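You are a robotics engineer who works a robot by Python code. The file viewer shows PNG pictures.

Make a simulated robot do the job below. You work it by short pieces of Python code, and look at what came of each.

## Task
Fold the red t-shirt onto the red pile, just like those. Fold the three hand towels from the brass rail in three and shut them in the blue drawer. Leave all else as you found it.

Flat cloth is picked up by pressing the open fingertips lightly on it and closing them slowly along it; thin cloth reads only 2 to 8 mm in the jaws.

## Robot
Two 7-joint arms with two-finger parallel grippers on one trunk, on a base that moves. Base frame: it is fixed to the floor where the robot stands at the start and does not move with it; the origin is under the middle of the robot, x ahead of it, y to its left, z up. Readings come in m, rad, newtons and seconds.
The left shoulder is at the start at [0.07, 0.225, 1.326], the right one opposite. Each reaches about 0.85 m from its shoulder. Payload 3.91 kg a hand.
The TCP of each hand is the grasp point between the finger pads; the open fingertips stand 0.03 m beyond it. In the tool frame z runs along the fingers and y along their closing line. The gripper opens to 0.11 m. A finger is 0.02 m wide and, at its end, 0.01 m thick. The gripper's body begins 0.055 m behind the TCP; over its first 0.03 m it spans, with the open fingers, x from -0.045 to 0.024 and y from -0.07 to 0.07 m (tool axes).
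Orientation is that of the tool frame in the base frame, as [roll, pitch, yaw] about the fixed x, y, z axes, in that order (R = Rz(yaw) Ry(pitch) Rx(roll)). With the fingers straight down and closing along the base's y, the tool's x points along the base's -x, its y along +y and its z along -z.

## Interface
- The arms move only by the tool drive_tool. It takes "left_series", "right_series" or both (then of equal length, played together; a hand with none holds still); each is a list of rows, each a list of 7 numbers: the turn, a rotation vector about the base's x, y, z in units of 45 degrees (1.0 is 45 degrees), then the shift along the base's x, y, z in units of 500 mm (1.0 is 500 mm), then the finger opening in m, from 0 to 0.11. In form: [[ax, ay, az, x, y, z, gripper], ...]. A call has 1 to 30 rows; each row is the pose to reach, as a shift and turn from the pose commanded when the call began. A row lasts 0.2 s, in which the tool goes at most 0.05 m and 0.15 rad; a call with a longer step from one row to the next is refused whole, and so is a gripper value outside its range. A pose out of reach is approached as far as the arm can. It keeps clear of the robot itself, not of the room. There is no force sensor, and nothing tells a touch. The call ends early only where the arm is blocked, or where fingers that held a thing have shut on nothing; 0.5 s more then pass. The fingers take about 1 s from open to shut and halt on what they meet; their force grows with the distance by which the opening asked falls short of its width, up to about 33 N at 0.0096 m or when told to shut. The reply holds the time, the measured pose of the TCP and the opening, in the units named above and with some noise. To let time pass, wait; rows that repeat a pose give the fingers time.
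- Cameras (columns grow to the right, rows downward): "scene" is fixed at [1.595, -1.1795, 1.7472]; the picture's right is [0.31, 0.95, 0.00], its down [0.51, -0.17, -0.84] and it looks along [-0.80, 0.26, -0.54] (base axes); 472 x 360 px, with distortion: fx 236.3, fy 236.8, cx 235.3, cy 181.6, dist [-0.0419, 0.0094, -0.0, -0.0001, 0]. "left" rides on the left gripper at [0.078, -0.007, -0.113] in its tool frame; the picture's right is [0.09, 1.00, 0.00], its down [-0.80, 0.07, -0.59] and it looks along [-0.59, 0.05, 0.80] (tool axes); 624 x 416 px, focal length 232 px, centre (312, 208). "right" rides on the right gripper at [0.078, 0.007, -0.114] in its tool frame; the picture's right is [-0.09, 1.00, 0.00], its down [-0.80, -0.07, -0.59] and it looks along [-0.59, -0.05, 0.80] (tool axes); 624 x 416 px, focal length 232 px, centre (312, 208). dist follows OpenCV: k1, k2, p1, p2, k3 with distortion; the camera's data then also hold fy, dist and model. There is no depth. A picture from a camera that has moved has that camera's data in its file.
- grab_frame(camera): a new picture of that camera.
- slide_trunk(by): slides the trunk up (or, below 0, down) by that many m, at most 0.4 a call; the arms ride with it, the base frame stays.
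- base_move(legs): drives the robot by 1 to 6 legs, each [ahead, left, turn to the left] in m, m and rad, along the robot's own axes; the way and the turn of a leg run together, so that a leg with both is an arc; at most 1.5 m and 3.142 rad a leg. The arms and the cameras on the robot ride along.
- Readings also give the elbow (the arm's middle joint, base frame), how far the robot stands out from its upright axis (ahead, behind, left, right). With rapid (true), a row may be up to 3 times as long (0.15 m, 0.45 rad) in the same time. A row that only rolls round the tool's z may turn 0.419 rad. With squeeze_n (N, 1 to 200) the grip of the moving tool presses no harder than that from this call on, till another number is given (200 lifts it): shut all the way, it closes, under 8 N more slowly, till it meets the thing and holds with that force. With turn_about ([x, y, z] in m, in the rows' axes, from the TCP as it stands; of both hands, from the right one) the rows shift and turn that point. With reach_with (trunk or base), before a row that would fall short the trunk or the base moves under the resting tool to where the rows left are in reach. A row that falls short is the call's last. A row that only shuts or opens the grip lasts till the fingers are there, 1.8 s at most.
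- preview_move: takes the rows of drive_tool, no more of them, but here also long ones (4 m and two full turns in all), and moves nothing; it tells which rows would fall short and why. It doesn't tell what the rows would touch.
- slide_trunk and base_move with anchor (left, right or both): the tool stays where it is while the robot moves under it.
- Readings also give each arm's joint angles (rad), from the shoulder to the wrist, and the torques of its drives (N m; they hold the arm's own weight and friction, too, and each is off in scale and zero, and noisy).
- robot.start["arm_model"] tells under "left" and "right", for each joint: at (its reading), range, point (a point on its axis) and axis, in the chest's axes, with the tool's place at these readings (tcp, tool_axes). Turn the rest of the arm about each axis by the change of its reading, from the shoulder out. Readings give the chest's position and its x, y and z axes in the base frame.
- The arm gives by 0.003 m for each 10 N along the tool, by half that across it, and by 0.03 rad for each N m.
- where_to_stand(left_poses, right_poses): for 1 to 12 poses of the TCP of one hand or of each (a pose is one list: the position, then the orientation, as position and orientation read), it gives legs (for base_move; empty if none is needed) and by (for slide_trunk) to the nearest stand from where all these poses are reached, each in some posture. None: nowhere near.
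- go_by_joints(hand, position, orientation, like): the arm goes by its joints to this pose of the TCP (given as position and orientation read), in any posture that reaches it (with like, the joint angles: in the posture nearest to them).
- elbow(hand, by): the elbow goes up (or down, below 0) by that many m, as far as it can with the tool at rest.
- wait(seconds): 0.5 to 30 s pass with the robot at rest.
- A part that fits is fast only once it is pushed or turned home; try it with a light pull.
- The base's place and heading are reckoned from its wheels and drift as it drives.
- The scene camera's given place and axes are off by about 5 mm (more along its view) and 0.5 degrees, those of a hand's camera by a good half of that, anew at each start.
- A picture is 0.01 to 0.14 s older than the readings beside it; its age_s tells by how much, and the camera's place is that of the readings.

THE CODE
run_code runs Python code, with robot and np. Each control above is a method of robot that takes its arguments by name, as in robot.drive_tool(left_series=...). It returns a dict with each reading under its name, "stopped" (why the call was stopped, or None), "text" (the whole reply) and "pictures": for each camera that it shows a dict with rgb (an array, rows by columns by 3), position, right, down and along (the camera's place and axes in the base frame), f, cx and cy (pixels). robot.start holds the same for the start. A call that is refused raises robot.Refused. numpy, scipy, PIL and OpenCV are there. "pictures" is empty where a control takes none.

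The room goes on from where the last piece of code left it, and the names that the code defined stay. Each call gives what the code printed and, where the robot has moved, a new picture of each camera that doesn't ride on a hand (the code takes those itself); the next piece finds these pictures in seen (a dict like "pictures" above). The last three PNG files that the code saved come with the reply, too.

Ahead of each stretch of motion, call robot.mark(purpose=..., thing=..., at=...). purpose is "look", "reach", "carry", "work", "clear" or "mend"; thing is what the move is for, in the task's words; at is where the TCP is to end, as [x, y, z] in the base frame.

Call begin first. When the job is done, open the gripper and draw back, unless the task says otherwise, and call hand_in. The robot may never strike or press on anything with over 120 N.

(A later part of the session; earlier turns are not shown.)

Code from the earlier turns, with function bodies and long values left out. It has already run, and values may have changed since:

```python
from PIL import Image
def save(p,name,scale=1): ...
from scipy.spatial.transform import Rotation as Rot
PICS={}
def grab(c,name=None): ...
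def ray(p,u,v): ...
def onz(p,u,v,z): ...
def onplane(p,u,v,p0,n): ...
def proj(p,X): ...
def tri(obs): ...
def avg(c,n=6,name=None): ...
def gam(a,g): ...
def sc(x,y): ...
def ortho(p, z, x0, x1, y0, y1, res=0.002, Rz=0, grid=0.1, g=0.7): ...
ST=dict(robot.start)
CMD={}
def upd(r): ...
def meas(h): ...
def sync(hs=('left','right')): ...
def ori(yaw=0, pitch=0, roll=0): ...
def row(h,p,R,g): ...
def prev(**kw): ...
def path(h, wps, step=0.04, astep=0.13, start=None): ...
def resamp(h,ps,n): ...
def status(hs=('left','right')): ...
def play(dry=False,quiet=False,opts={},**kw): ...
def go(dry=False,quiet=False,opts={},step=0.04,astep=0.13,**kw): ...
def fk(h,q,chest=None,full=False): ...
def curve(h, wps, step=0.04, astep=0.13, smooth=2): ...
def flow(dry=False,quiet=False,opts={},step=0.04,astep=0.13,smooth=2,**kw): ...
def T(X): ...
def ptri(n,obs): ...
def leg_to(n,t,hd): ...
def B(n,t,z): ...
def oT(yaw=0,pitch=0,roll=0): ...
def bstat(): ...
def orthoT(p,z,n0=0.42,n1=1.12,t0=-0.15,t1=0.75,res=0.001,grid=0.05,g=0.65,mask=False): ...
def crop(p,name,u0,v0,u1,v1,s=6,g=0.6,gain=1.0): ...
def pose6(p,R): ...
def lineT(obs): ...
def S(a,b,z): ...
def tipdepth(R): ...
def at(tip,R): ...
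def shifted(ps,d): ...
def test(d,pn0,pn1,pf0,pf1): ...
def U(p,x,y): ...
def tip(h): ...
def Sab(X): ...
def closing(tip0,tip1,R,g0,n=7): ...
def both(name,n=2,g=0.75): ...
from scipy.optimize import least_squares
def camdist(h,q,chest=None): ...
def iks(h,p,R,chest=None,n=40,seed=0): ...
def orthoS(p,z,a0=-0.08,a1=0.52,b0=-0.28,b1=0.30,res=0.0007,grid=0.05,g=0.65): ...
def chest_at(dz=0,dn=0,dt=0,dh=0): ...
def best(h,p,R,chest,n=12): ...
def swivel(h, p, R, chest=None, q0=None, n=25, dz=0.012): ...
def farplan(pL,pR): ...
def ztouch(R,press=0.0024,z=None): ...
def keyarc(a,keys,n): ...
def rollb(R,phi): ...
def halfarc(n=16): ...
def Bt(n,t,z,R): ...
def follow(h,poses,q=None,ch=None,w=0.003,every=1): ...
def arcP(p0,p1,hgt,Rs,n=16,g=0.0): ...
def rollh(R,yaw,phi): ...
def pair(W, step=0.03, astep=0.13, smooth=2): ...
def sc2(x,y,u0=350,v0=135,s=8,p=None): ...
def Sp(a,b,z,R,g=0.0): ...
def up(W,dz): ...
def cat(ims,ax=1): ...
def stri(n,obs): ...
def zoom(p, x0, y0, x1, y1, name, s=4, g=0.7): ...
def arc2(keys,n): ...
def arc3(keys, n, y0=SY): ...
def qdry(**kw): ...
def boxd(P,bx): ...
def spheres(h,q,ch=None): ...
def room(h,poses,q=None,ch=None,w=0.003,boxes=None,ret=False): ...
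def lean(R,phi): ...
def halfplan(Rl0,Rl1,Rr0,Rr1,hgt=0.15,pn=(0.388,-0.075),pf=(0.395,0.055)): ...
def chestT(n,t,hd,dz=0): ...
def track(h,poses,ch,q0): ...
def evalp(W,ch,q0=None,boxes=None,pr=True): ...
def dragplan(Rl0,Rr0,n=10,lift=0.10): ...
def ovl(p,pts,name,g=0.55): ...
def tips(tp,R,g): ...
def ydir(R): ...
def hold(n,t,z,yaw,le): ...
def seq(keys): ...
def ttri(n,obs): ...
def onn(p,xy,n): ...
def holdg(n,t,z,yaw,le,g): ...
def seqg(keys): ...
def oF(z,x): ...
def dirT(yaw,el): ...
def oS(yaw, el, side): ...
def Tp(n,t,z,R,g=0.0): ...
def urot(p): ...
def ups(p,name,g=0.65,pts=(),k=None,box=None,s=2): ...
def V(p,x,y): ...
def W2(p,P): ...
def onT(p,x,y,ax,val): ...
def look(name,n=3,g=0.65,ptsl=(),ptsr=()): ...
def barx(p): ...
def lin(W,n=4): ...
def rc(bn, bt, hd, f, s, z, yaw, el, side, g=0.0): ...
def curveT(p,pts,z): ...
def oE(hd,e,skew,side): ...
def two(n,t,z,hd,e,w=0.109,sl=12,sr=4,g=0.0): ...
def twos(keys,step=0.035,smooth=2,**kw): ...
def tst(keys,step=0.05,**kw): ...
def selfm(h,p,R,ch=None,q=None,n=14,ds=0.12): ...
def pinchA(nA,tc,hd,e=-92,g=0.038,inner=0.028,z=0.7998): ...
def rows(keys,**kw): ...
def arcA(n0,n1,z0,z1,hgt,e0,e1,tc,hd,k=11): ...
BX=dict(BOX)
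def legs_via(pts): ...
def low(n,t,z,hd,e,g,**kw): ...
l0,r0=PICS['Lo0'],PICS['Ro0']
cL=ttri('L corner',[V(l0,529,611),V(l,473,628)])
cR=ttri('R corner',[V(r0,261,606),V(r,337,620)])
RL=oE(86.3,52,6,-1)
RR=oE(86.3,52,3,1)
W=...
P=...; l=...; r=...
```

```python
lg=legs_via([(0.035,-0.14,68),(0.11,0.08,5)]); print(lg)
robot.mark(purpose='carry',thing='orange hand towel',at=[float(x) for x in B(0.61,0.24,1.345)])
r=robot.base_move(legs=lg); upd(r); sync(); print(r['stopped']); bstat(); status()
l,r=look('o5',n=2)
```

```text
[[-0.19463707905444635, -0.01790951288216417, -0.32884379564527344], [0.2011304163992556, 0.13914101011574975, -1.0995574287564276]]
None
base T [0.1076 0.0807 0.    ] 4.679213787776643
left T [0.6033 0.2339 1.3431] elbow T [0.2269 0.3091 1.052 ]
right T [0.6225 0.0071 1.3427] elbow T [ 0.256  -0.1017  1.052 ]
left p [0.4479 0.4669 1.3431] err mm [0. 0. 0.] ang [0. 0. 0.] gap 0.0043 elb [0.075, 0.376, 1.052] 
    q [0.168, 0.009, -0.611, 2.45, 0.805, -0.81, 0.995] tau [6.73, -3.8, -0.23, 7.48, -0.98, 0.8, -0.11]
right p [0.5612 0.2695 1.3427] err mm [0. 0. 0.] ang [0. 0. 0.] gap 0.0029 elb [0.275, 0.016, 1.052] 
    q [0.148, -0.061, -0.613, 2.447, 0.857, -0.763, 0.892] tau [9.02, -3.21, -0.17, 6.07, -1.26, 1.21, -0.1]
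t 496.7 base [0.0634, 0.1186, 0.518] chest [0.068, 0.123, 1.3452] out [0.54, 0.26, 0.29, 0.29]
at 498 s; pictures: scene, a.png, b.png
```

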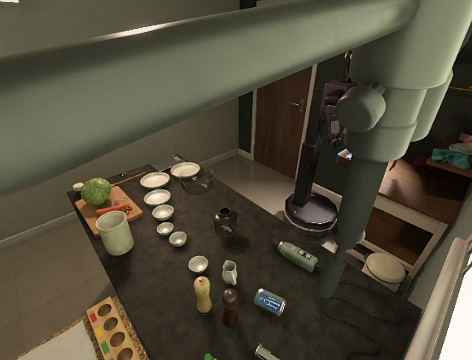

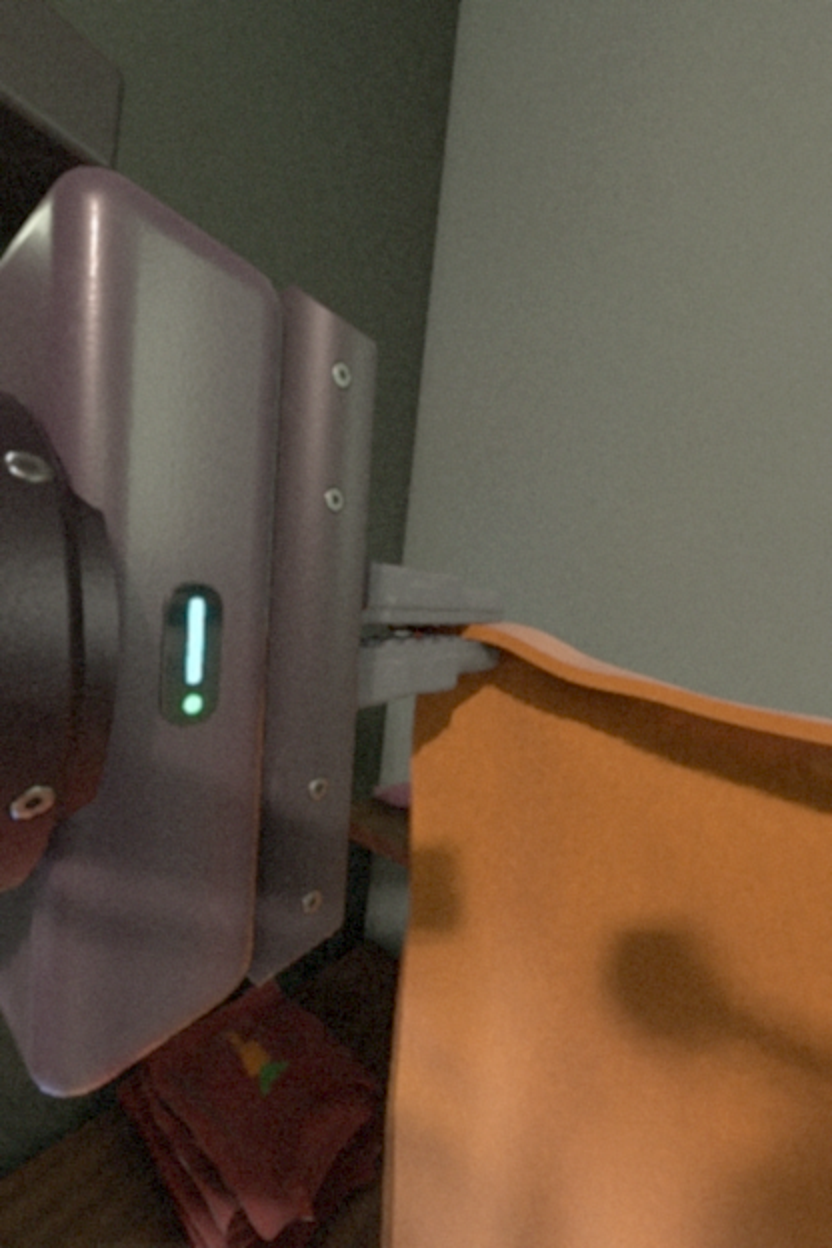

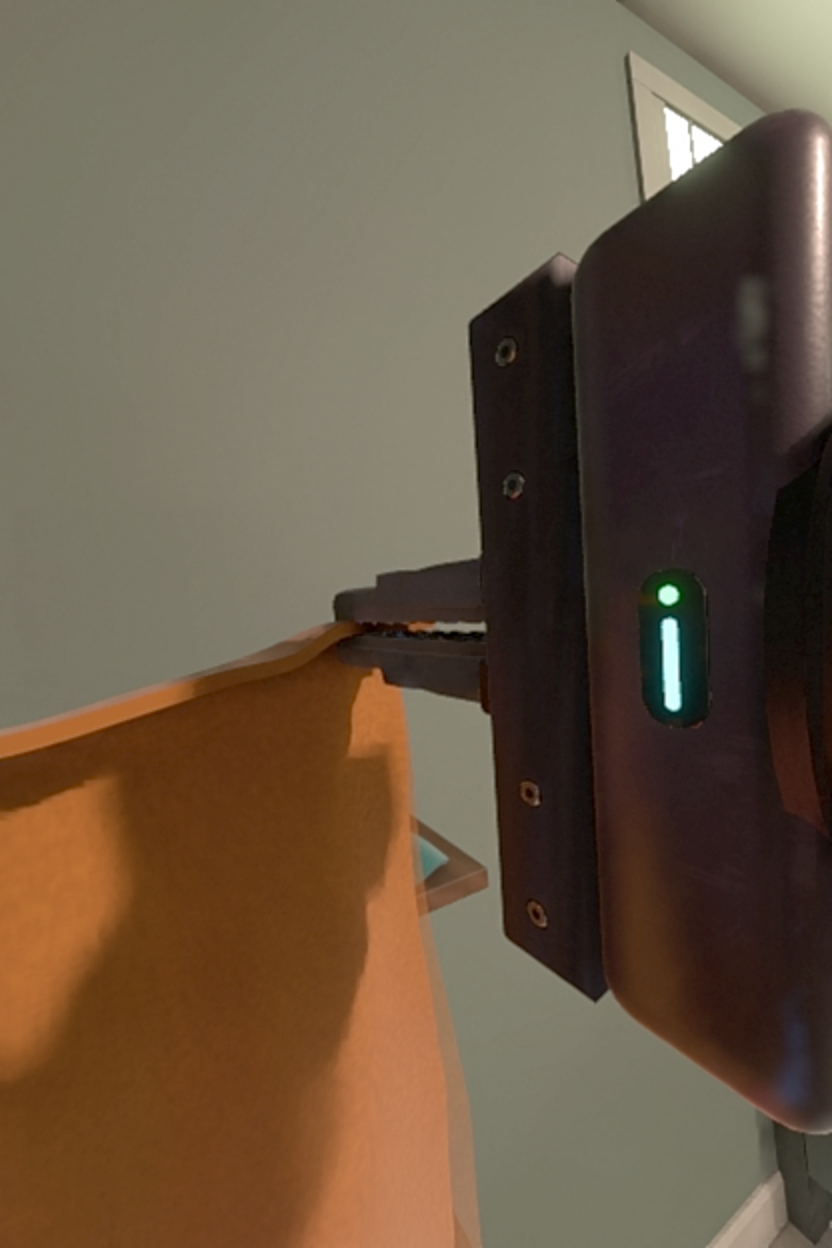

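```python
r5,l5=PICS['Rc5'],PICS['Lc5']
print('shelf corner now',onT(r,487,869,'z',1.13),'before',onT(r5,475,880,'z',1.13))
print('print now',onT(l,271,1077,'z',0.885),'before',onT(l5,268,1058,'z',0.885))
kb=dict(w=0.115,sl=5,sr=2)
layO=[(0.695,0.122,1.32,0,-10),(0.725,0.125,1.285,-2.5,-21)]
P=tst(layO,step=0.022,**kb)
for h in P: room(h,P[h],boxes=BX)
robot.mark(purpose='carry',thing='orange hand towel',at=[float(x) for x in P['left'][-1][0]])
play(**P)
l,r=look('o6',n=2)
```

```text
shelf corner now [ 0.8232 -0.1531  1.13  ] before [ 0.8249 -0.1457  1.13  ]
print now [0.8066 0.5049 0.885 ] before [0.8043 0.5144 0.885 ]
6 right hand would fall short: row 5, 6 (row 5: the arm would meet the robot's body; short by 0.013 m and 0.07 rad; another posture of the arm reaches the last pose; with reach_with the robot looks for a place from which the rows are in reach)
left {}
right {}
STOPPED None 
 t: 502.9
left_position: [0.5205, 0.5097, 1.3074]
left_orientation: [-1.859, -0.023, -1.246]
left_finger_gap: 0.0043
left_joint angles: [0.374, -0.086, -0.264, 2.178, 0.223, -1.269, 1.419]
left_joint torques: [9.44, -3.27, -0.46, 7.39, 0.01, 0.85, -0.15]
left_elbow: [0.139, 0.387, 1.075]
right_position: [0.6054, 0.2905, 1.3161]
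right_orientation: [1.794, -0.005, 2.028]
right_finger_gap: 0.0029
right_joint angles: [0.501, -0.173, -0.6, 2.19, 1.478, -0.965, 0.461]
right_joint torques: [12.85, -4.12, 0.35, 5.04, -1.58, 0.85, -0.06]
right_elbow: [0.341, 0.092, 1.096]
right hand out of reach, approached as far as the arm can: row 5 (row 5: the arm would meet the robot's body; short by 0.013 m and 0.07 rad)
left joints allow a turn about the tool's z of: [6.283, -0.349]
right joints allow a turn about the tool's z of: [0.0, -3.491]
trunk travel left (down, up): [-0.84, 0.1]
robot x, y, heading: [0.0635, 0.1187, 0.518]
stands out: [0.62, 0.26, 0.28, 0.29]
chest position: [0.0688, 0.1234, 1.3454]
chest axes: [[0.8676, 0.4972, -0.0037], [-0.4972, 0.8677, 0.0], [0.0032, 0.0019, 1.0]]
left p [0.5205 0.5097 1.3074] err mm [-13.   -8.   11.7] ang [ 0.032 -0.071  0.016] gap 0.0043 elb [0.139, 0.387, 1.075] 
    q [0.374, -0.086, -0.264, 2.178, 0.223, -1.269, 1.419] tau [9.44, -3.27, -0.46, 7.39, 0.01, 0.85, -0.15]
right p [0.6054 0.2905 1.3161] err mm [-17.4 -11.3  20.4] ang [ 0.054 -0.133  0.031] gap 0.0029 elb [0.341, 0.092, 1.096] 
    q [0.501, -0.173, -0.6, 2.19, 1.478, -0.965, 0.461] tau [12.85, -4.12, 0.35, 5.04, -1.58, 0.85, -0.06]
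t 502.9 base [0.0635, 0.1187, 0.518] chest [0.0688, 0.1234, 1.3454] out [0.62, 0.26, 0.28, 0.29]
Traceback (most recent call last):
  File "code242", line 9, in <module>
    play(**P)
    ~~~~^^^^^
  File "code5", line 41, in play
    print('STOPPED',r['stopped'],'\n',r['text']); status(); sync(list(kw)); raise RuntimeError('stopped')
                                                                            ^^^^^^^^^^^^^^^^^^^^^^^^^^^^^
RuntimeError: stopped
at 503 s; pictures: scene
```

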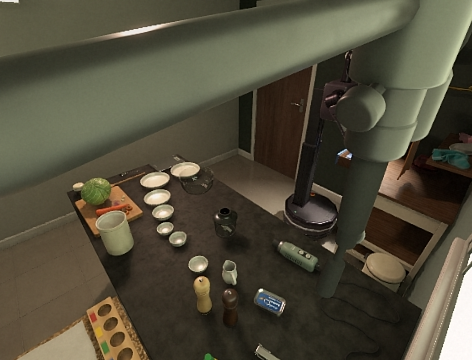

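```python
def go(P,purpose,thing,**kw):
    t=qdry(**P)
    if 'fall short' in t: print(t); raise RuntimeError('preview')
    for h in P: room(h,P[h],boxes=BX)
    h='left' if 'left' in P else 'right'
    robot.mark(purpose=purpose,thing=thing,at=[float(x) for x in P[h][-1][0]])
    return play(**P,**kw)
for h in CMD: CMD[h][2]=0.0
print(T(tip('left')),T(tip('right')))
for name,es,sr in [('same',(-21,-23,-29,-42,-56),2),('shallow',(-13,-15,-22,-38,-56),2),('shallow sr6',(-13,-15,-22,-38,-56),6),('shallower',(-11,-12,-17,-33,-54),4)]:
    K=[(0.725,0.122,1.285,-2.5,es[0]),(0.723,0.122,1.25,-2.5,es[1]),(0.69,0.122,1.205,-2.5,es[2]),(0.565,0.122,1.085,-2.5,es[3]),(0.44,0.122,0.958,-2.5,es[4])]
    print(name); tst(K,step=0.03,w=0.115,sl=5,sr=sr)
```

```text
[0.7157 0.2386 1.2989] [0.7007 0.0081 1.3095]
same
16 right hand would fall short: row 1, 2, 3, 4, 5, 6, 7, 8, 9, 10, 11, 12, 13, 14, 15, 16 (row 1: the arm would meet the robot's body; short by 0.023 m and 0.087 rad; another posture of the arm reaches the last pose; with reach_with the robot looks for a place from which the rows are in reach)
shallow
16 right hand would fall short: row 6, 7, 8, 9, 10, 11, 12, 13, 14, 15, 16 (row 6: the arm would meet the robot's body; short by 0.011 m and 0.017 rad; another posture of the arm reaches the last pose; with reach_with the robot looks for a place from which the rows are in reach)
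shallow sr6
16 right hand would fall short: row 8, 9, 10, 11, 12, 13, 14, 15, 16 (row 8: the arm would meet the robot's body; short by 0.026 m and 0.052 rad; another posture of the arm reaches the last pose; with reach_with the robot looks for a place from which the rows are in reach)
shallower
16 right hand would fall short: row 7, 8, 9, 10, 11, 12, 13, 14, 15, 16 (row 7: the arm would meet the robot's body; short by 0.008 m and 0.017 rad; another posture of the arm reaches the last pose; with reach_with the robot looks for a place from which the rows are in reach)
at 506 s; pictures: scene
```

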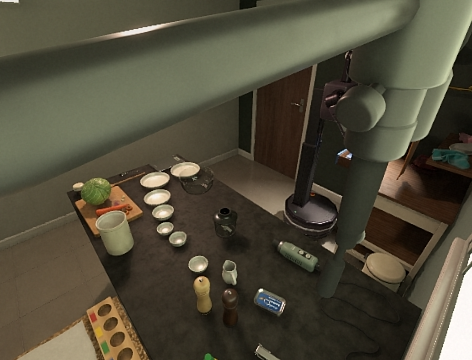

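```python
for q in selfm('right',*meas('right'),n=10): print(q.round(2),T(fk('right',q,None,True)[2][3]).round(3))
status()
```

```text
[ 0.5  -0.17 -0.6   2.19  1.48 -0.96  0.46] [ 0.35  -0.061  1.096]
[ 0.42 -0.32 -0.53  2.19  1.35 -0.89  0.41] [ 0.322 -0.023  1.095]
left p [0.5205 0.5097 1.3074] err mm [0. 0. 0.] ang [0. 0. 0.] gap 0.0043 elb [0.139, 0.387, 1.075] 
    q [0.374, -0.086, -0.264, 2.178, 0.223, -1.269, 1.419] tau [9.44, -3.27, -0.46, 7.39, 0.01, 0.85, -0.15]
right p [0.6054 0.2905 1.3161] err mm [0. 0. 0.] ang [0. 0. 0.] gap 0.0029 elb [0.341, 0.092, 1.096] 
    q [0.501, -0.173, -0.6, 2.19, 1.478, -0.965, 0.461] tau [12.85, -4.12, 0.35, 5.04, -1.58, 0.85, -0.06]
t 502.9 base [0.0635, 0.1187, 0.518] chest [0.0688, 0.1234, 1.3454] out [0.62, 0.26, 0.28, 0.29]
at 506 s; pictures: none, as the robot has not moved
```

```python
def manif(h,p,R,q,ch=None):
    # self-motion without limits
    q=np.array(q,float); Rm=R.as_matrix(); out=[]
    for q2 in np.arange(-0.3,0.81,0.1):
        def f(x):
            y=x.copy(); y[1]=q2; P,M=fk(h,y,ch); return np.r_[P-p,0.2*Rot.from_matrix(M@Rm.T).as_rotvec(),1e-4*(x-q)]
        s=least_squares(f,q,max_nfev=40); q=s.x; q[1]=q2; out.append(q.copy())
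    return np.array(out)
qr=ST['right_joint angles']
for key in [(0.725,0.122,1.29,-2.5,-10),(0.723,0.122,1.25,-2.5,-14),(0.69,0.122,1.205,-2.5,-20),(0.565,0.122,1.085,-2.5,-36),(0.44,0.122,0.958,-2.5,-55)]:
    for sr in (2,8,14):
        p,R,g=two(*key,w=0.115,sl=5,sr=sr)['right']; M=manif('right',p,R,qr)
        print(key,sr,'q5',M[:,4].round(2),'q4',M[3,3].round(2),'q7',M[[0,5,-1],6].round(2))
```

```text
(0.725, 0.122, 1.29, -2.5, -10) 2 q5 [1.06 1.12 1.19 1.25 1.32 1.38 1.44 1.5  1.55 1.5  1.2  0.72] q4 2.13 q7 [0.66 0.99 2.33]
(0.725, 0.122, 1.29, -2.5, -10) 8 q5 [0.83 0.86 0.89 0.91 0.92 0.92 0.91 0.88 0.82 0.71 0.55 0.28] q4 2.2 q7 [0.78 1.25 2.46]
(0.725, 0.122, 1.29, -2.5, -10) 14 q5 [ 0.46  0.44  0.42  0.39  0.36  0.31  0.25  0.19  0.12  0.03 -0.05 -0.14] q4 2.25 q7 [1.01 1.66 2.71]
(0.723, 0.122, 1.25, -2.5, -14) 2 q5 [1.03 1.09 1.15 1.21 1.27 1.33 1.39 1.43 1.46 1.4  1.15 0.68] q4 2.12 q7 [0.7  1.04 2.36]
(0.723, 0.122, 1.25, -2.5, -14) 8 q5 [0.79 0.82 0.85 0.87 0.88 0.88 0.87 0.83 0.77 0.68 0.52 0.29] q4 2.19 q7 [0.81 1.29 2.47]
(0.723, 0.122, 1.25, -2.5, -14) 14 q5 [ 0.42  0.4   0.39  0.36  0.33  0.29  0.24  0.18  0.12  0.05 -0.03 -0.11] q4 2.24 q7 [1.05 1.68 2.69]
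(0.69, 0.122, 1.205, -2.5, -20) 2 q5 [1.14 1.22 1.29 1.37 1.46 1.55 1.66 1.84 1.93 1.78 1.43 0.94] q4 2.18 q7 [0.61 0.88 2.25]
(0.69, 0.122, 1.205, -2.5, -20) 8 q5 [0.91 0.96 1.   1.03 1.06 1.08 1.09 1.07 1.03 0.94 0.78 0.5 ] q4 2.25 q7 [0.72 1.14 2.3 ]
(0.69, 0.122, 1.205, -2.5, -20) 14 q5 [ 0.54  0.53  0.52  0.49  0.46  0.41  0.36  0.29  0.2   0.11 -0.   -0.11] q4 2.31 q7 [0.97 1.59 2.69]
(0.565, 0.122, 1.085, -2.5, -36) 2 q5 [1.21 1.33 1.45 1.58 1.73 1.93 2.35 2.31 2.1  1.93 1.77 0.8 ] q4 2.38 q7 [0.53 0.65 2.81]
(0.565, 0.122, 1.085, -2.5, -36) 8 q5 [1.   1.09 1.17 1.27 1.37 1.47 1.6  1.77 2.1  1.93 1.78 1.2 ] q4 2.44 q7 [0.62 0.85 2.48]
(0.565, 0.122, 1.085, -2.5, -36) 14 q5 [0.65 0.7  0.75 0.79 0.83 0.87 0.91 0.94 0.96 0.97 0.97 0.94] q4 2.49 q7 [0.84 1.21 1.87]
(0.44, 0.122, 0.958, -2.5, -55) 2 q5 [0.98 1.08 1.19 1.3  1.42 1.57 1.76 2.18 2.   1.84 1.68 0.5 ] q4 2.37 q7 [0.72 0.92 3.14]
(0.44, 0.122, 0.958, -2.5, -55) 8 q5 [0.72 0.8  0.88 0.96 1.04 1.13 1.23 1.33 1.46 1.67 1.67 0.78] q4 2.43 q7 [0.85 1.11 3.  ]
(0.44, 0.122, 0.958, -2.5, -55) 14 q5 [3.41 3.45 3.5  3.54 3.58 3.62 3.67 3.71 3.75 4.01 5.9  6.28] q4 2.31 q7 [-1.93 -1.47 -2.43]
at 506 s; pictures: none, as the robot has not moved
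```

```python
for sr in (8,10,12):
  for es in [(-17,-21,-28,-42,-57)]:
    K=[(0.725,0.122,1.285,-2.5,es[0]),(0.723,0.122,1.25,-2.5,es[1]),(0.69,0.122,1.205,-2.5,es[2]),(0.565,0.122,1.085,-2.5,es[3]),(0.44,0.122,0.958,-2.5,es[4])]
    print(sr); tst(K,step=0.03,w=0.115,sl=5,sr=sr)
l,r=look('o6',n=2)
```

```text
8
16 right hand would fall short: row 4, 5, 6, 7, 8, 9, 10, 11, 12, 13, 14, 15, 16 (row 4: the arm would meet the robot's body; short by 0.007 m and 0.017 rad; another posture of the arm reaches the last pose; with reach_with the robot looks for a place from which the rows are in reach)
10
16 right hand would fall short: row 5, 6, 7, 8, 9, 10, 11, 12, 13, 14, 15, 16 (row 5: the arm would meet the robot's body; short by 0.015 m and 0.035 rad; another posture of the arm reaches the last pose; with reach_with the robot looks for a place from which the rows are in reach)
12
16 right hand would fall short: row 12 (row 12: the arm would meet the robot's body; short by 0.023 m and 0.035 rad; the last pose is in reach with the trunk moved by 0.05 m; with reach_with the robot looks for a place from which the rows are in reach)
at 506 s; pictures: scene, a.png, b.png
```

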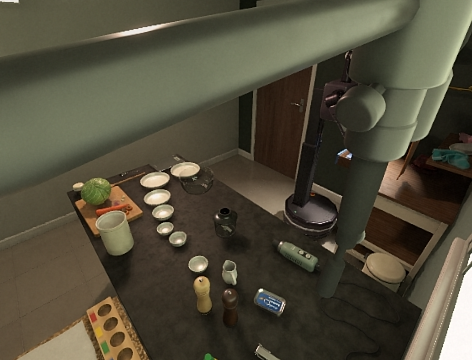

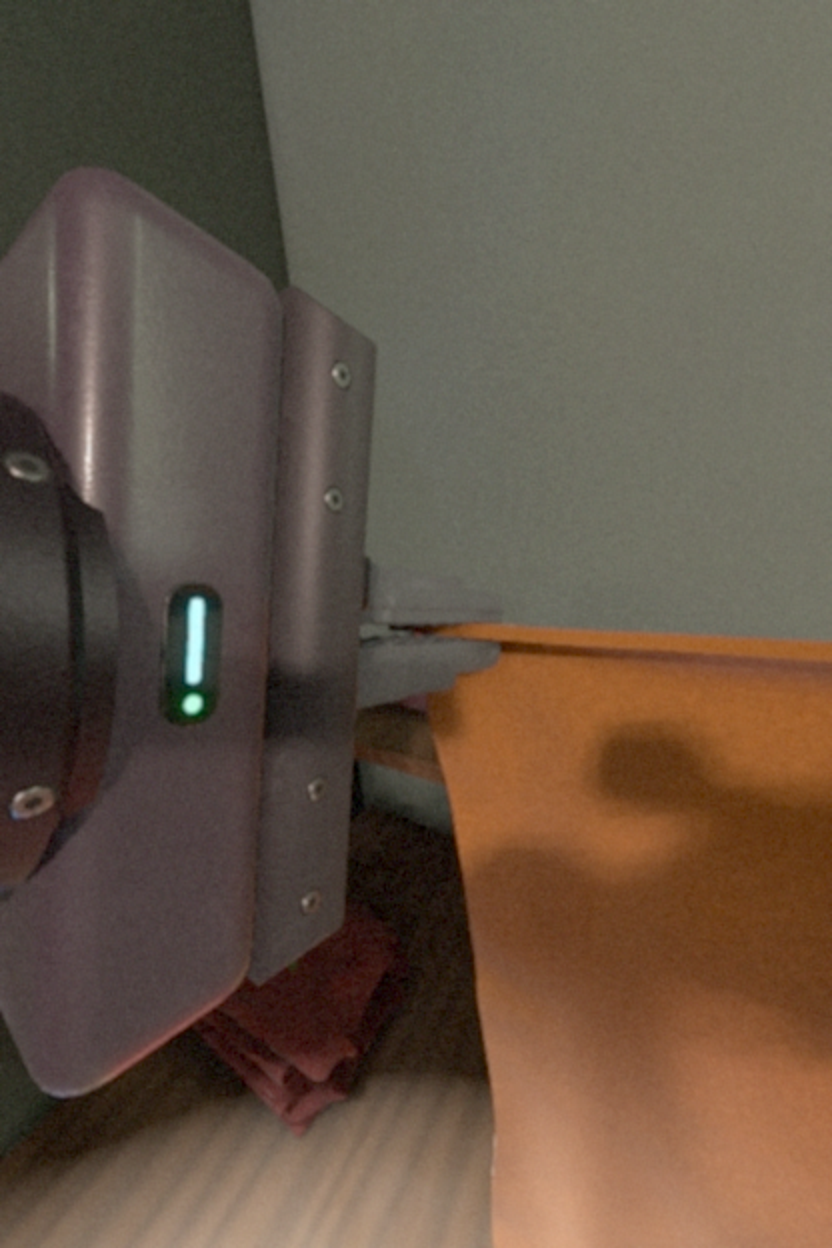

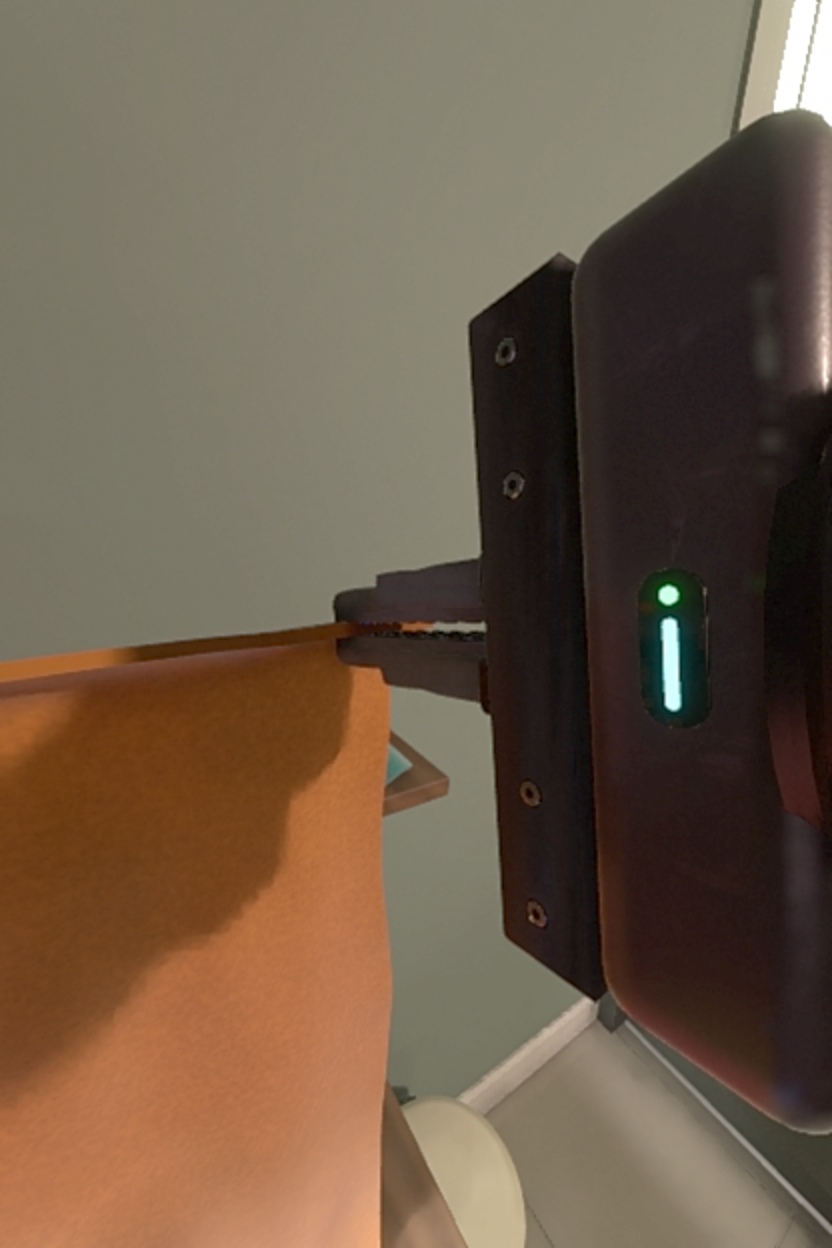

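```python
ok=[]
for s0,s1,s2 in [(12,12,8),(12,8,4),(12,14,10),(14,10,4),(12,4,2)]:
  for es in [(-17,-21,-28,-46,-58),(-17,-21,-28,-38,-54),(-15,-17,-24,-42,-57),(-20,-25,-34,-50,-60)]:
    K=[(0.725,0.122,1.285,-2.5,es[0],dict(sr=s0)),(0.723,0.122,1.25,-2.5,es[1],dict(sr=s0)),(0.69,0.122,1.205,-2.5,es[2],dict(sr=s0)),(0.565,0.122,1.085,-2.5,es[3],dict(sr=s1)),(0.44,0.122,0.958,-2.5,es[4],dict(sr=s2))]
    P=twos(K,step=0.03,w=0.114,sl=5); t=qdry(**P); print((s0,s1,s2),es,t[:150])
    if 'fall short' not in t: ok.append(K)
```

```text
(12, 12, 8) (-17, -21, -28, -46, -58) every row is in reach
(12, 12, 8) (-17, -21, -28, -38, -54) right hand would fall short: row 11 (row 11: the arm would meet the robot's body; short by 0.005 m and 0.0 rad; another posture of the arm reaches the
(12, 12, 8) (-15, -17, -24, -42, -57) right hand would fall short: row 8, 9, 10, 11, 12, 13, 14, 15, 16 (row 8: the arm would meet the robot's body; short by 0.005 m and 0.017 rad; another
(12, 12, 8) (-20, -25, -34, -50, -60) right hand would fall short: row 13 (row 13: the arm would meet the robot's body; short by 0.015 m and 0.017 rad; the last pose is in reach with the t
(12, 8, 4) (-17, -21, -28, -46, -58) right hand would fall short: row 15, 16 (row 15: the arm would meet the robot's body; short by 0.019 m and 0.017 rad; another posture of the arm reach
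(12, 8, 4) (-17, -21, -28, -38, -54) every row is in reach
(12, 8, 4) (-15, -17, -24, -42, -57) right hand would fall short: row 8, 9, 10, 11, 12, 13, 14, 15, 16 (row 8: the arm would meet the robot's body; short by 0.024 m and 0.052 rad; another
(12, 8, 4) (-20, -25, -34, -50, -60) right hand would fall short: row 14 (row 14: the arm would meet the robot's body; short by 0.014 m and 0.017 rad; another posture of the arm reaches t
(12, 14, 10) (-17, -21, -28, -46, -58) right hand would fall short: row 12, 13, 14, 15, 16 (row 12: the arm would meet the robot's body; short by 0.01 m and 0.017 rad; the last pose is in r
(12, 14, 10) (-17, -21, -28, -38, -54) right hand would fall short: row 8 (row 8: the arm would meet the robot's body; short by 0.01 m and 0.017 rad; another posture of the arm reaches the 
(12, 14, 10) (-15, -17, -24, -42, -57) right hand would fall short: row 10 (row 10: the arm would meet the robot's body; short by 0.019 m and 0.035 rad; the last pose is in reach with the t
(12, 14, 10) (-20, -25, -34, -50, -60) right hand would fall short: row 13 (row 13: the arm would meet the robot's body; short by 0.02 m and 0.017 rad; the last pose is in reach with the tr
(14, 10, 4) (-17, -21, -28, -46, -58) right hand would fall short: row 2, 16 (row 2: the arm would meet the robot's body; short by 0.01 m and 0.035 rad; another posture of the arm reaches 
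(14, 10, 4) (-17, -21, -28, -38, -54) right hand would fall short: row 2 (row 2: the arm would meet the robot's body; short by 0.01 m and 0.035 rad; another posture of the arm reaches the 
(14, 10, 4) (-15, -17, -24, -42, -57) right hand would fall short: row 2, 16 (row 2: the arm would meet the robot's body; short by 0.011 m and 0.035 rad; another posture of the arm reaches
(14, 10, 4) (-20, -25, -34, -50, -60) right hand would fall short: row 15 (row 15: the arm would meet the robot's body; short by 0.025 m and 0.035 rad; another posture of the arm reaches t
(12, 4, 2) (-17, -21, -28, -46, -58) right hand would fall short: row 15, 16 (row 15: the arm would meet the robot's body; short by 0.029 m and 0.035 rad; another posture of the arm reach
(12, 4, 2) (-17, -21, -28, -38, -54) every row is in reach
(12, 4, 2) (-15, -17, -24, -42, -57) right hand would fall short: row 7, 8, 9, 10, 11, 12, 13, 14, 15, 16 (row 7: the arm would meet the robot's body; short by 0.013 m and 0.035 rad; anot
(12, 4, 2) (-20, -25, -34, -50, -60) right hand would fall short: row 15, 16 (row 15: the arm would meet the robot's body; short by 0.028 m and 0.035 rad; another posture of the arm reach
at 506 s; pictures: scene
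```

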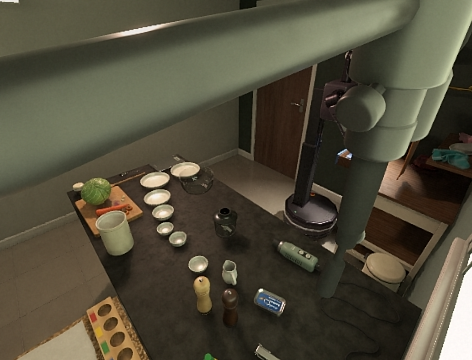

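```python
P=twos(ok[1],step=0.03,w=0.114,sl=5); print(ok[1])
go(P,'work','orange hand towel')
l,r=look('o7')
```

```text
[(0.725, 0.122, 1.285, -2.5, -17, {'sr': 12}), (0.723, 0.122, 1.25, -2.5, -21, {'sr': 12}), (0.69, 0.122, 1.205, -2.5, -28, {'sr': 12}), (0.565, 0.122, 1.085, -2.5, -38, {'sr': 8}), (0.44, 0.122, 0.958, -2.5, -54, {'sr': 4})]
left {}
right {}
left p [0.286  0.3974 0.9823] err mm [-0.4 -0.1  0.1] ang [-0.001  0.004  0.   ] gap 0.0042 elb [-0.179, 0.412, 1.123] 
    q [-0.618, 0.548, -0.476, 2.454, 0.319, -1.061, 1.824] tau [0.55, 1.35, 1.12, 10.37, 0.22, 0.36, -0.1]
right p [0.375  0.1818 0.9827] err mm [-0.4 -0.7  0.5] ang [ 0.008  0.003 -0.001] gap 0.0029 elb [0.521, -0.075, 1.254] 
    q [1.255, 0.653, -2.468, 2.419, 0.888, -1.539, 3.032] tau [10.05, -0.55, 6.2, 6.51, 0.64, 0.25, -0.01]
t 510.2 base [0.0635, 0.1187, 0.518] chest [0.0666, 0.1219, 1.3455] out [0.38, 0.26, 0.45, 0.48]
at 510 s; pictures: scene, a.png, b.png
```

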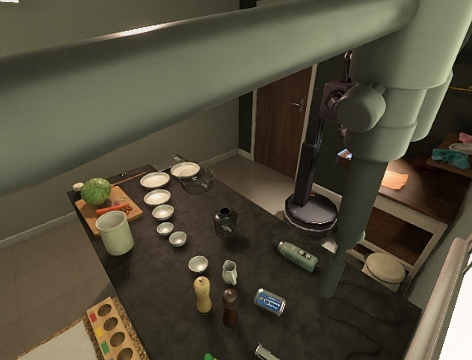

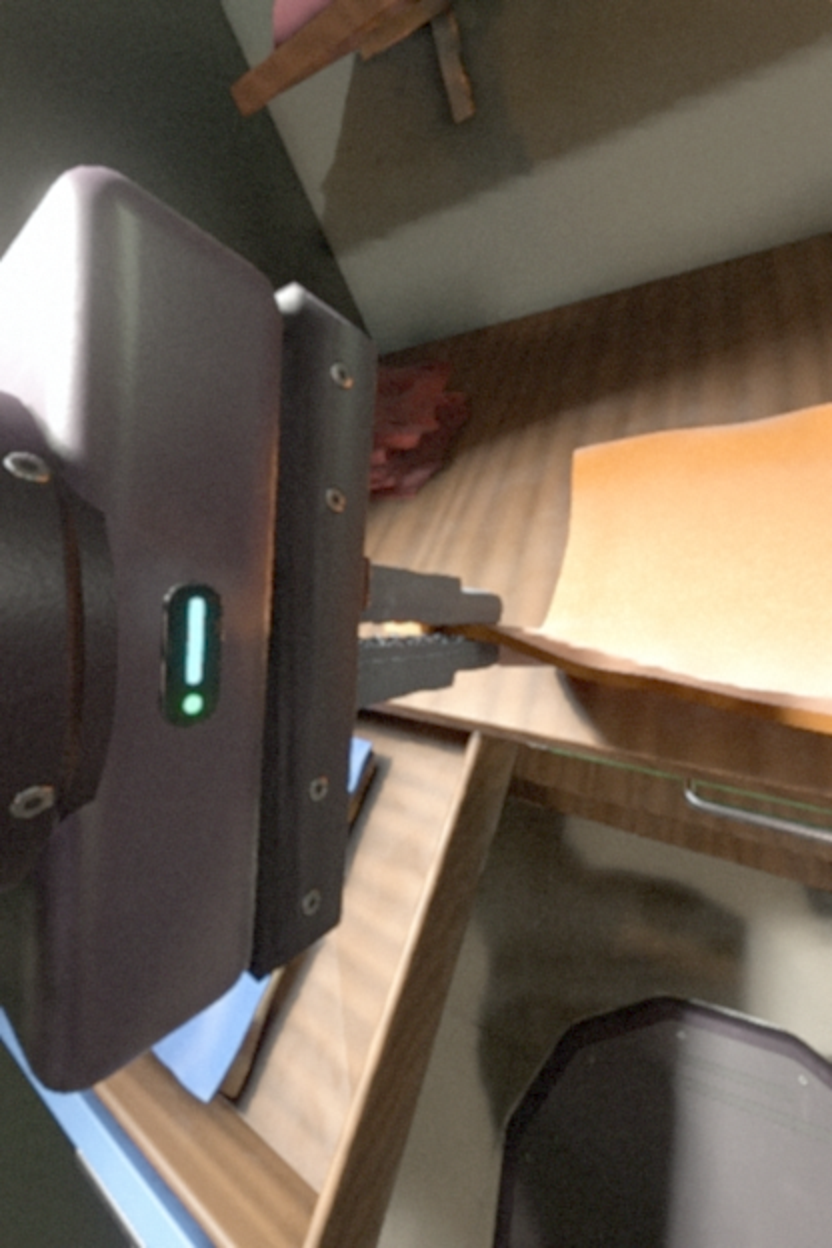

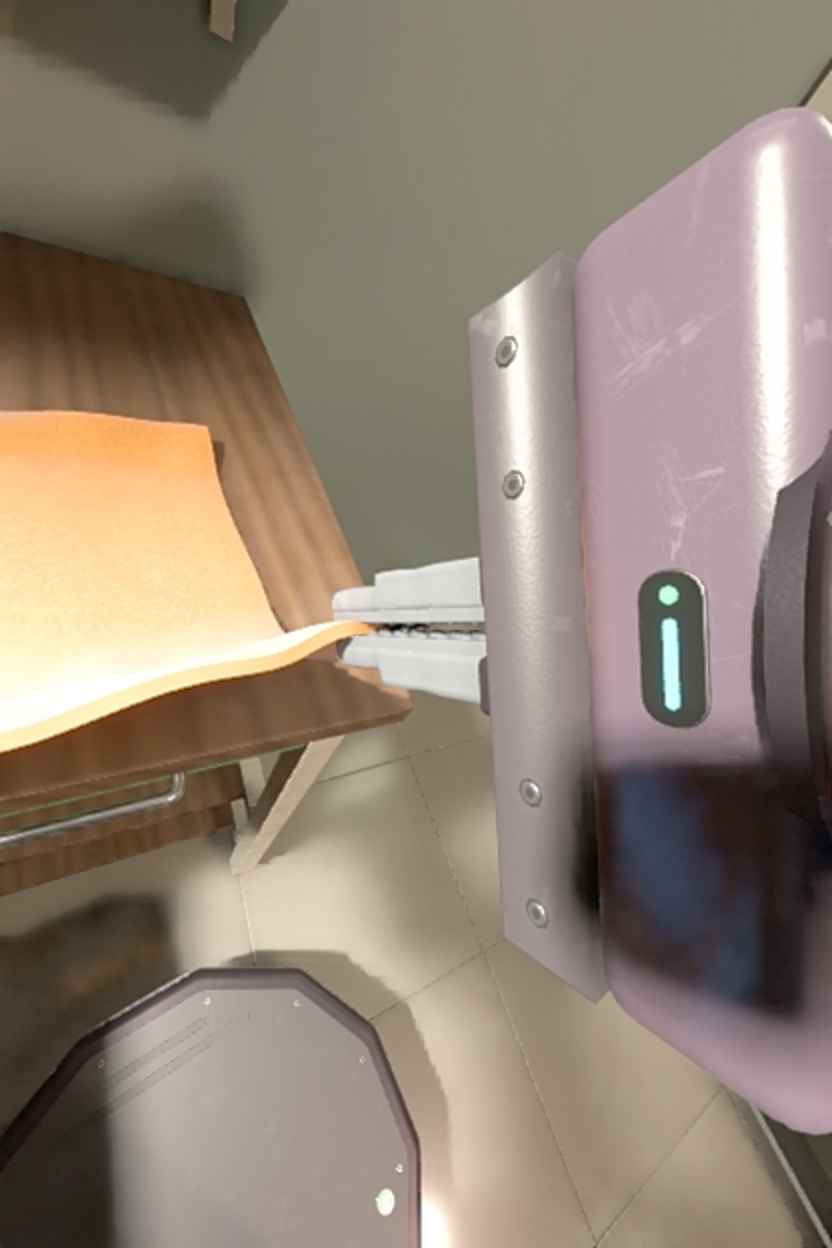

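```python
for z in (0.804,0.815,0.825): print(z,'far',onT(l,574,451,'z',z),onT(l,720,425,'z',z),onT(l,830,404,'z',z),onT(r,30,410,'z',z),onT(r,207,428,'z',z))
print('shadow',onT(r,223,443,'z',0.8))
print('sides',onT(l,569,540,'z',0.804),onT(l,555,590,'z',0.804),onT(r,222,495,'z',0.804),onT(r,260,580,'z',0.804))
print('table edge',onT(l,372,705,'z',0.8),onT(l,470,727,'z',0.8),onT(r,413,706,'z',0.8),onT(r,244,297,'z',0.8),onT(r,0,800,'z',0.8))
print(T(tip('left')),T(tip('right')))
s=avg('scene',4,'S32'); Image.fromarray(gam(s['rgb'],0.7)).crop((370,150,430,205)).resize((1080,990),Image.BICUBIC).save('c.png')
ups(l,'a.png',box=(480,370,832,760),s=2,g=0.8); ups(r,'b.png',box=(0,370,400,780),s=2,g=0.8);
```

```text
0.804 far [0.7515 0.2724 0.804 ] [0.7611 0.1572 0.804 ] [0.7687 0.0871 0.804 ] [0.7664 0.1084 0.804 ] [ 0.7654 -0.0195  0.804 ]
0.815 far [0.7361 0.2686 0.815 ] [0.7453 0.1579 0.815 ] [0.7526 0.0905 0.815 ] [0.7503 0.1072 0.815 ] [ 0.7492 -0.0157  0.815 ]
0.825 far [0.7221 0.2651 0.825 ] [0.731  0.1585 0.825 ] [0.738  0.0937 0.825 ] [0.7355 0.1061 0.825 ] [ 0.7346 -0.0121  0.825 ]
shadow [ 0.7504 -0.0307  0.8   ]
sides [0.6355 0.2582 0.804 ] [0.5837 0.2601 0.804 ] [ 0.6746 -0.0131  0.804 ] [ 0.5811 -0.0202  0.804 ]
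table edge [0.47   0.3801 0.8   ] [0.4663 0.2968 0.8   ] [ 0.4547 -0.1     0.8   ] [ 1.0706 -0.1268  0.8   ] [0.4632 0.1319 0.8   ]
[0.4445 0.2359 0.9581] [0.4344 0.0078 0.9585]
at 510 s; pictures: c.png, a.png, b.png
```

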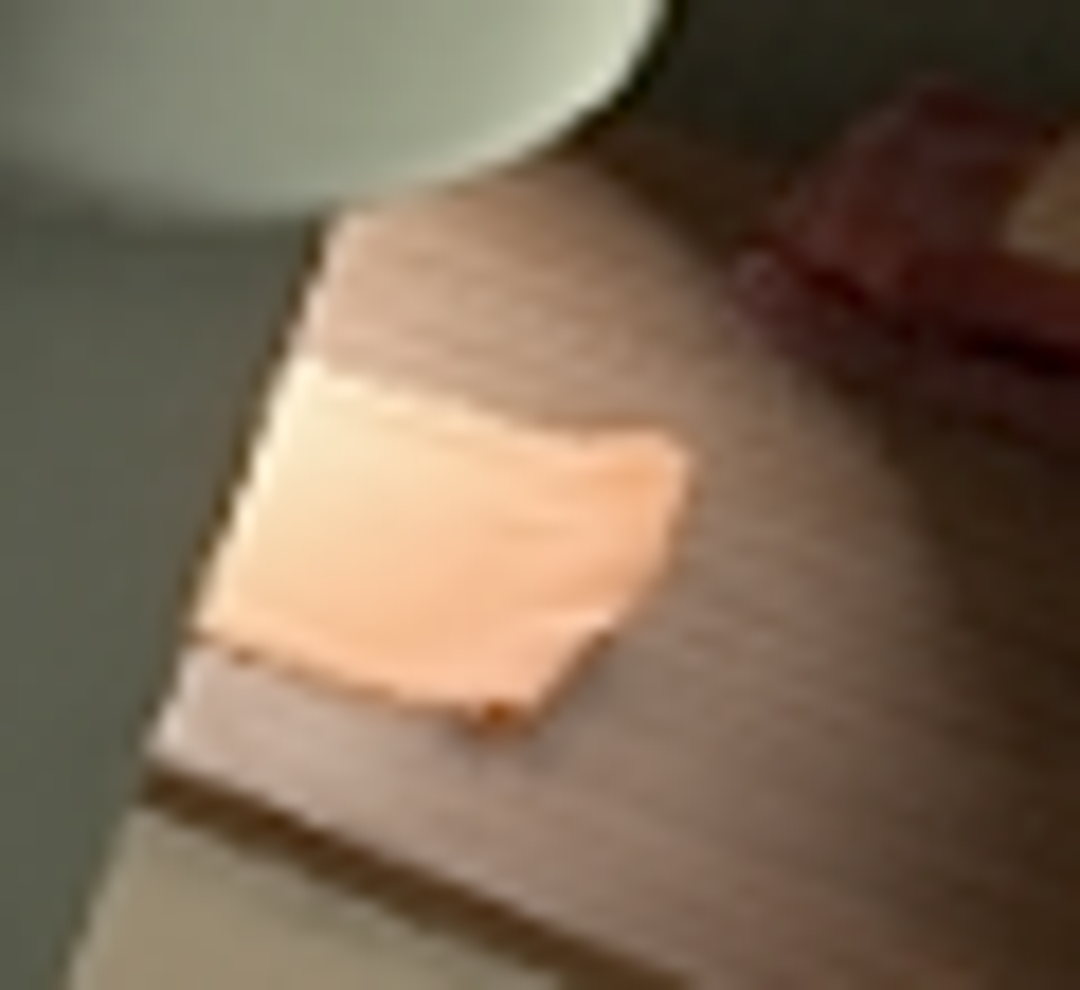

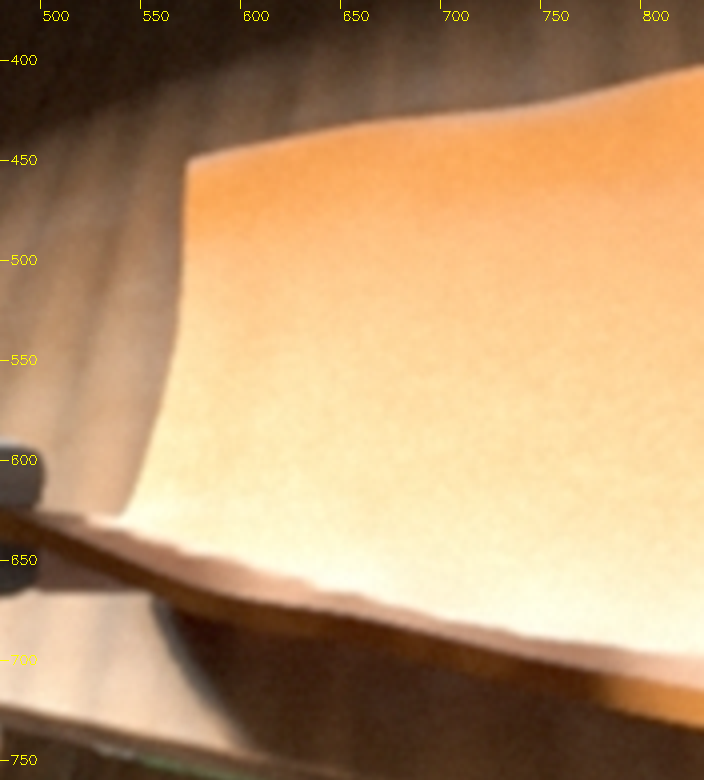

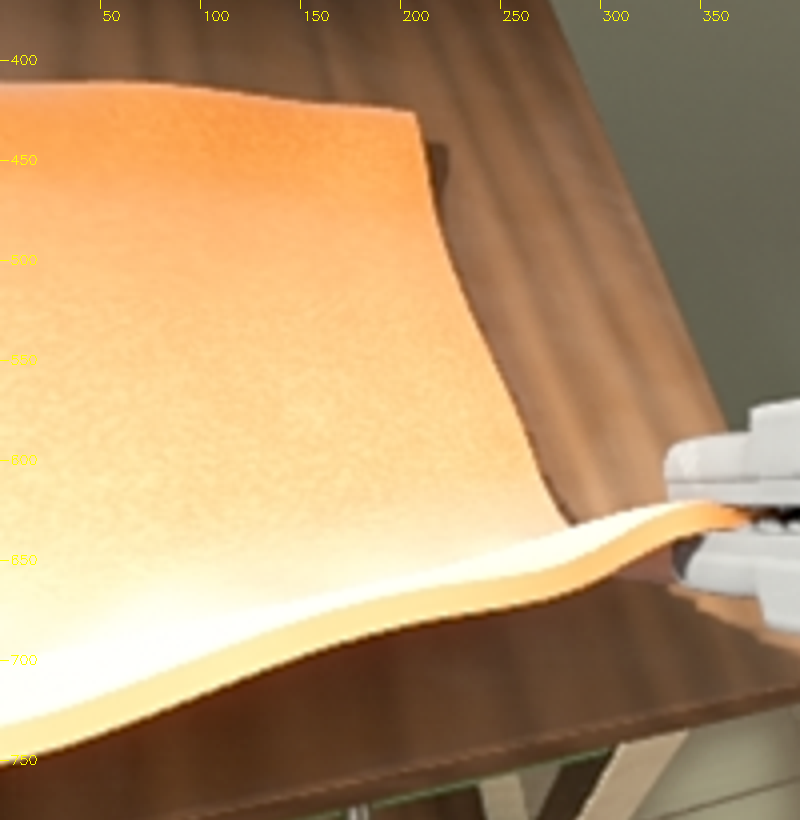

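```python
kb=dict(w=0.1145,sl=5,sr=3)
f1=[(0.436,0.122,0.925,-2.5,-59),(0.448,0.122,0.905,-2.5,-65),(0.48,0.122,0.892,-2.5,-74),(0.511,0.122,0.862,-2.5,-84),(0.530,0.122,0.823,-2.5,-92)]
P=twos(f1,step=0.025,smooth=1.3,**kb)
go(P,'work','orange hand towel')
l,r=look('o8')
```

```text
left {}
right {}
left p [0.3857 0.4444 0.8527] err mm [ 0.8  1.2 -0.2] ang [ 0.    -0.    -0.003] gap 0.0042 elb [0.046, 0.333, 1.047] 
    q [-0.002, -0.096, -0.133, 1.602, -0.113, -1.644, 1.689] tau [7.4, -4.65, -1.41, 9.85, -0.03, -0.05, -0.1]
right p [0.4746 0.2287 0.8528] err mm [ 0.4  1.  -0.1] ang [ 0.007 -0.001 -0.002] gap 0.0029 elb [0.238, -0.027, 1.045] 
    q [-0.038, -0.007, -0.41, 1.66, 0.691, -1.639, 1.421] tau [9.44, -3.63, 0.06, 8.57, -0.12, -0.13, -0.04]
t 513.5 base [0.0635, 0.1187, 0.518] chest [0.0679, 0.123, 1.3453] out [0.5, 0.26, 0.28, 0.28]
at 513 s; pictures: scene, a.png, b.png
```

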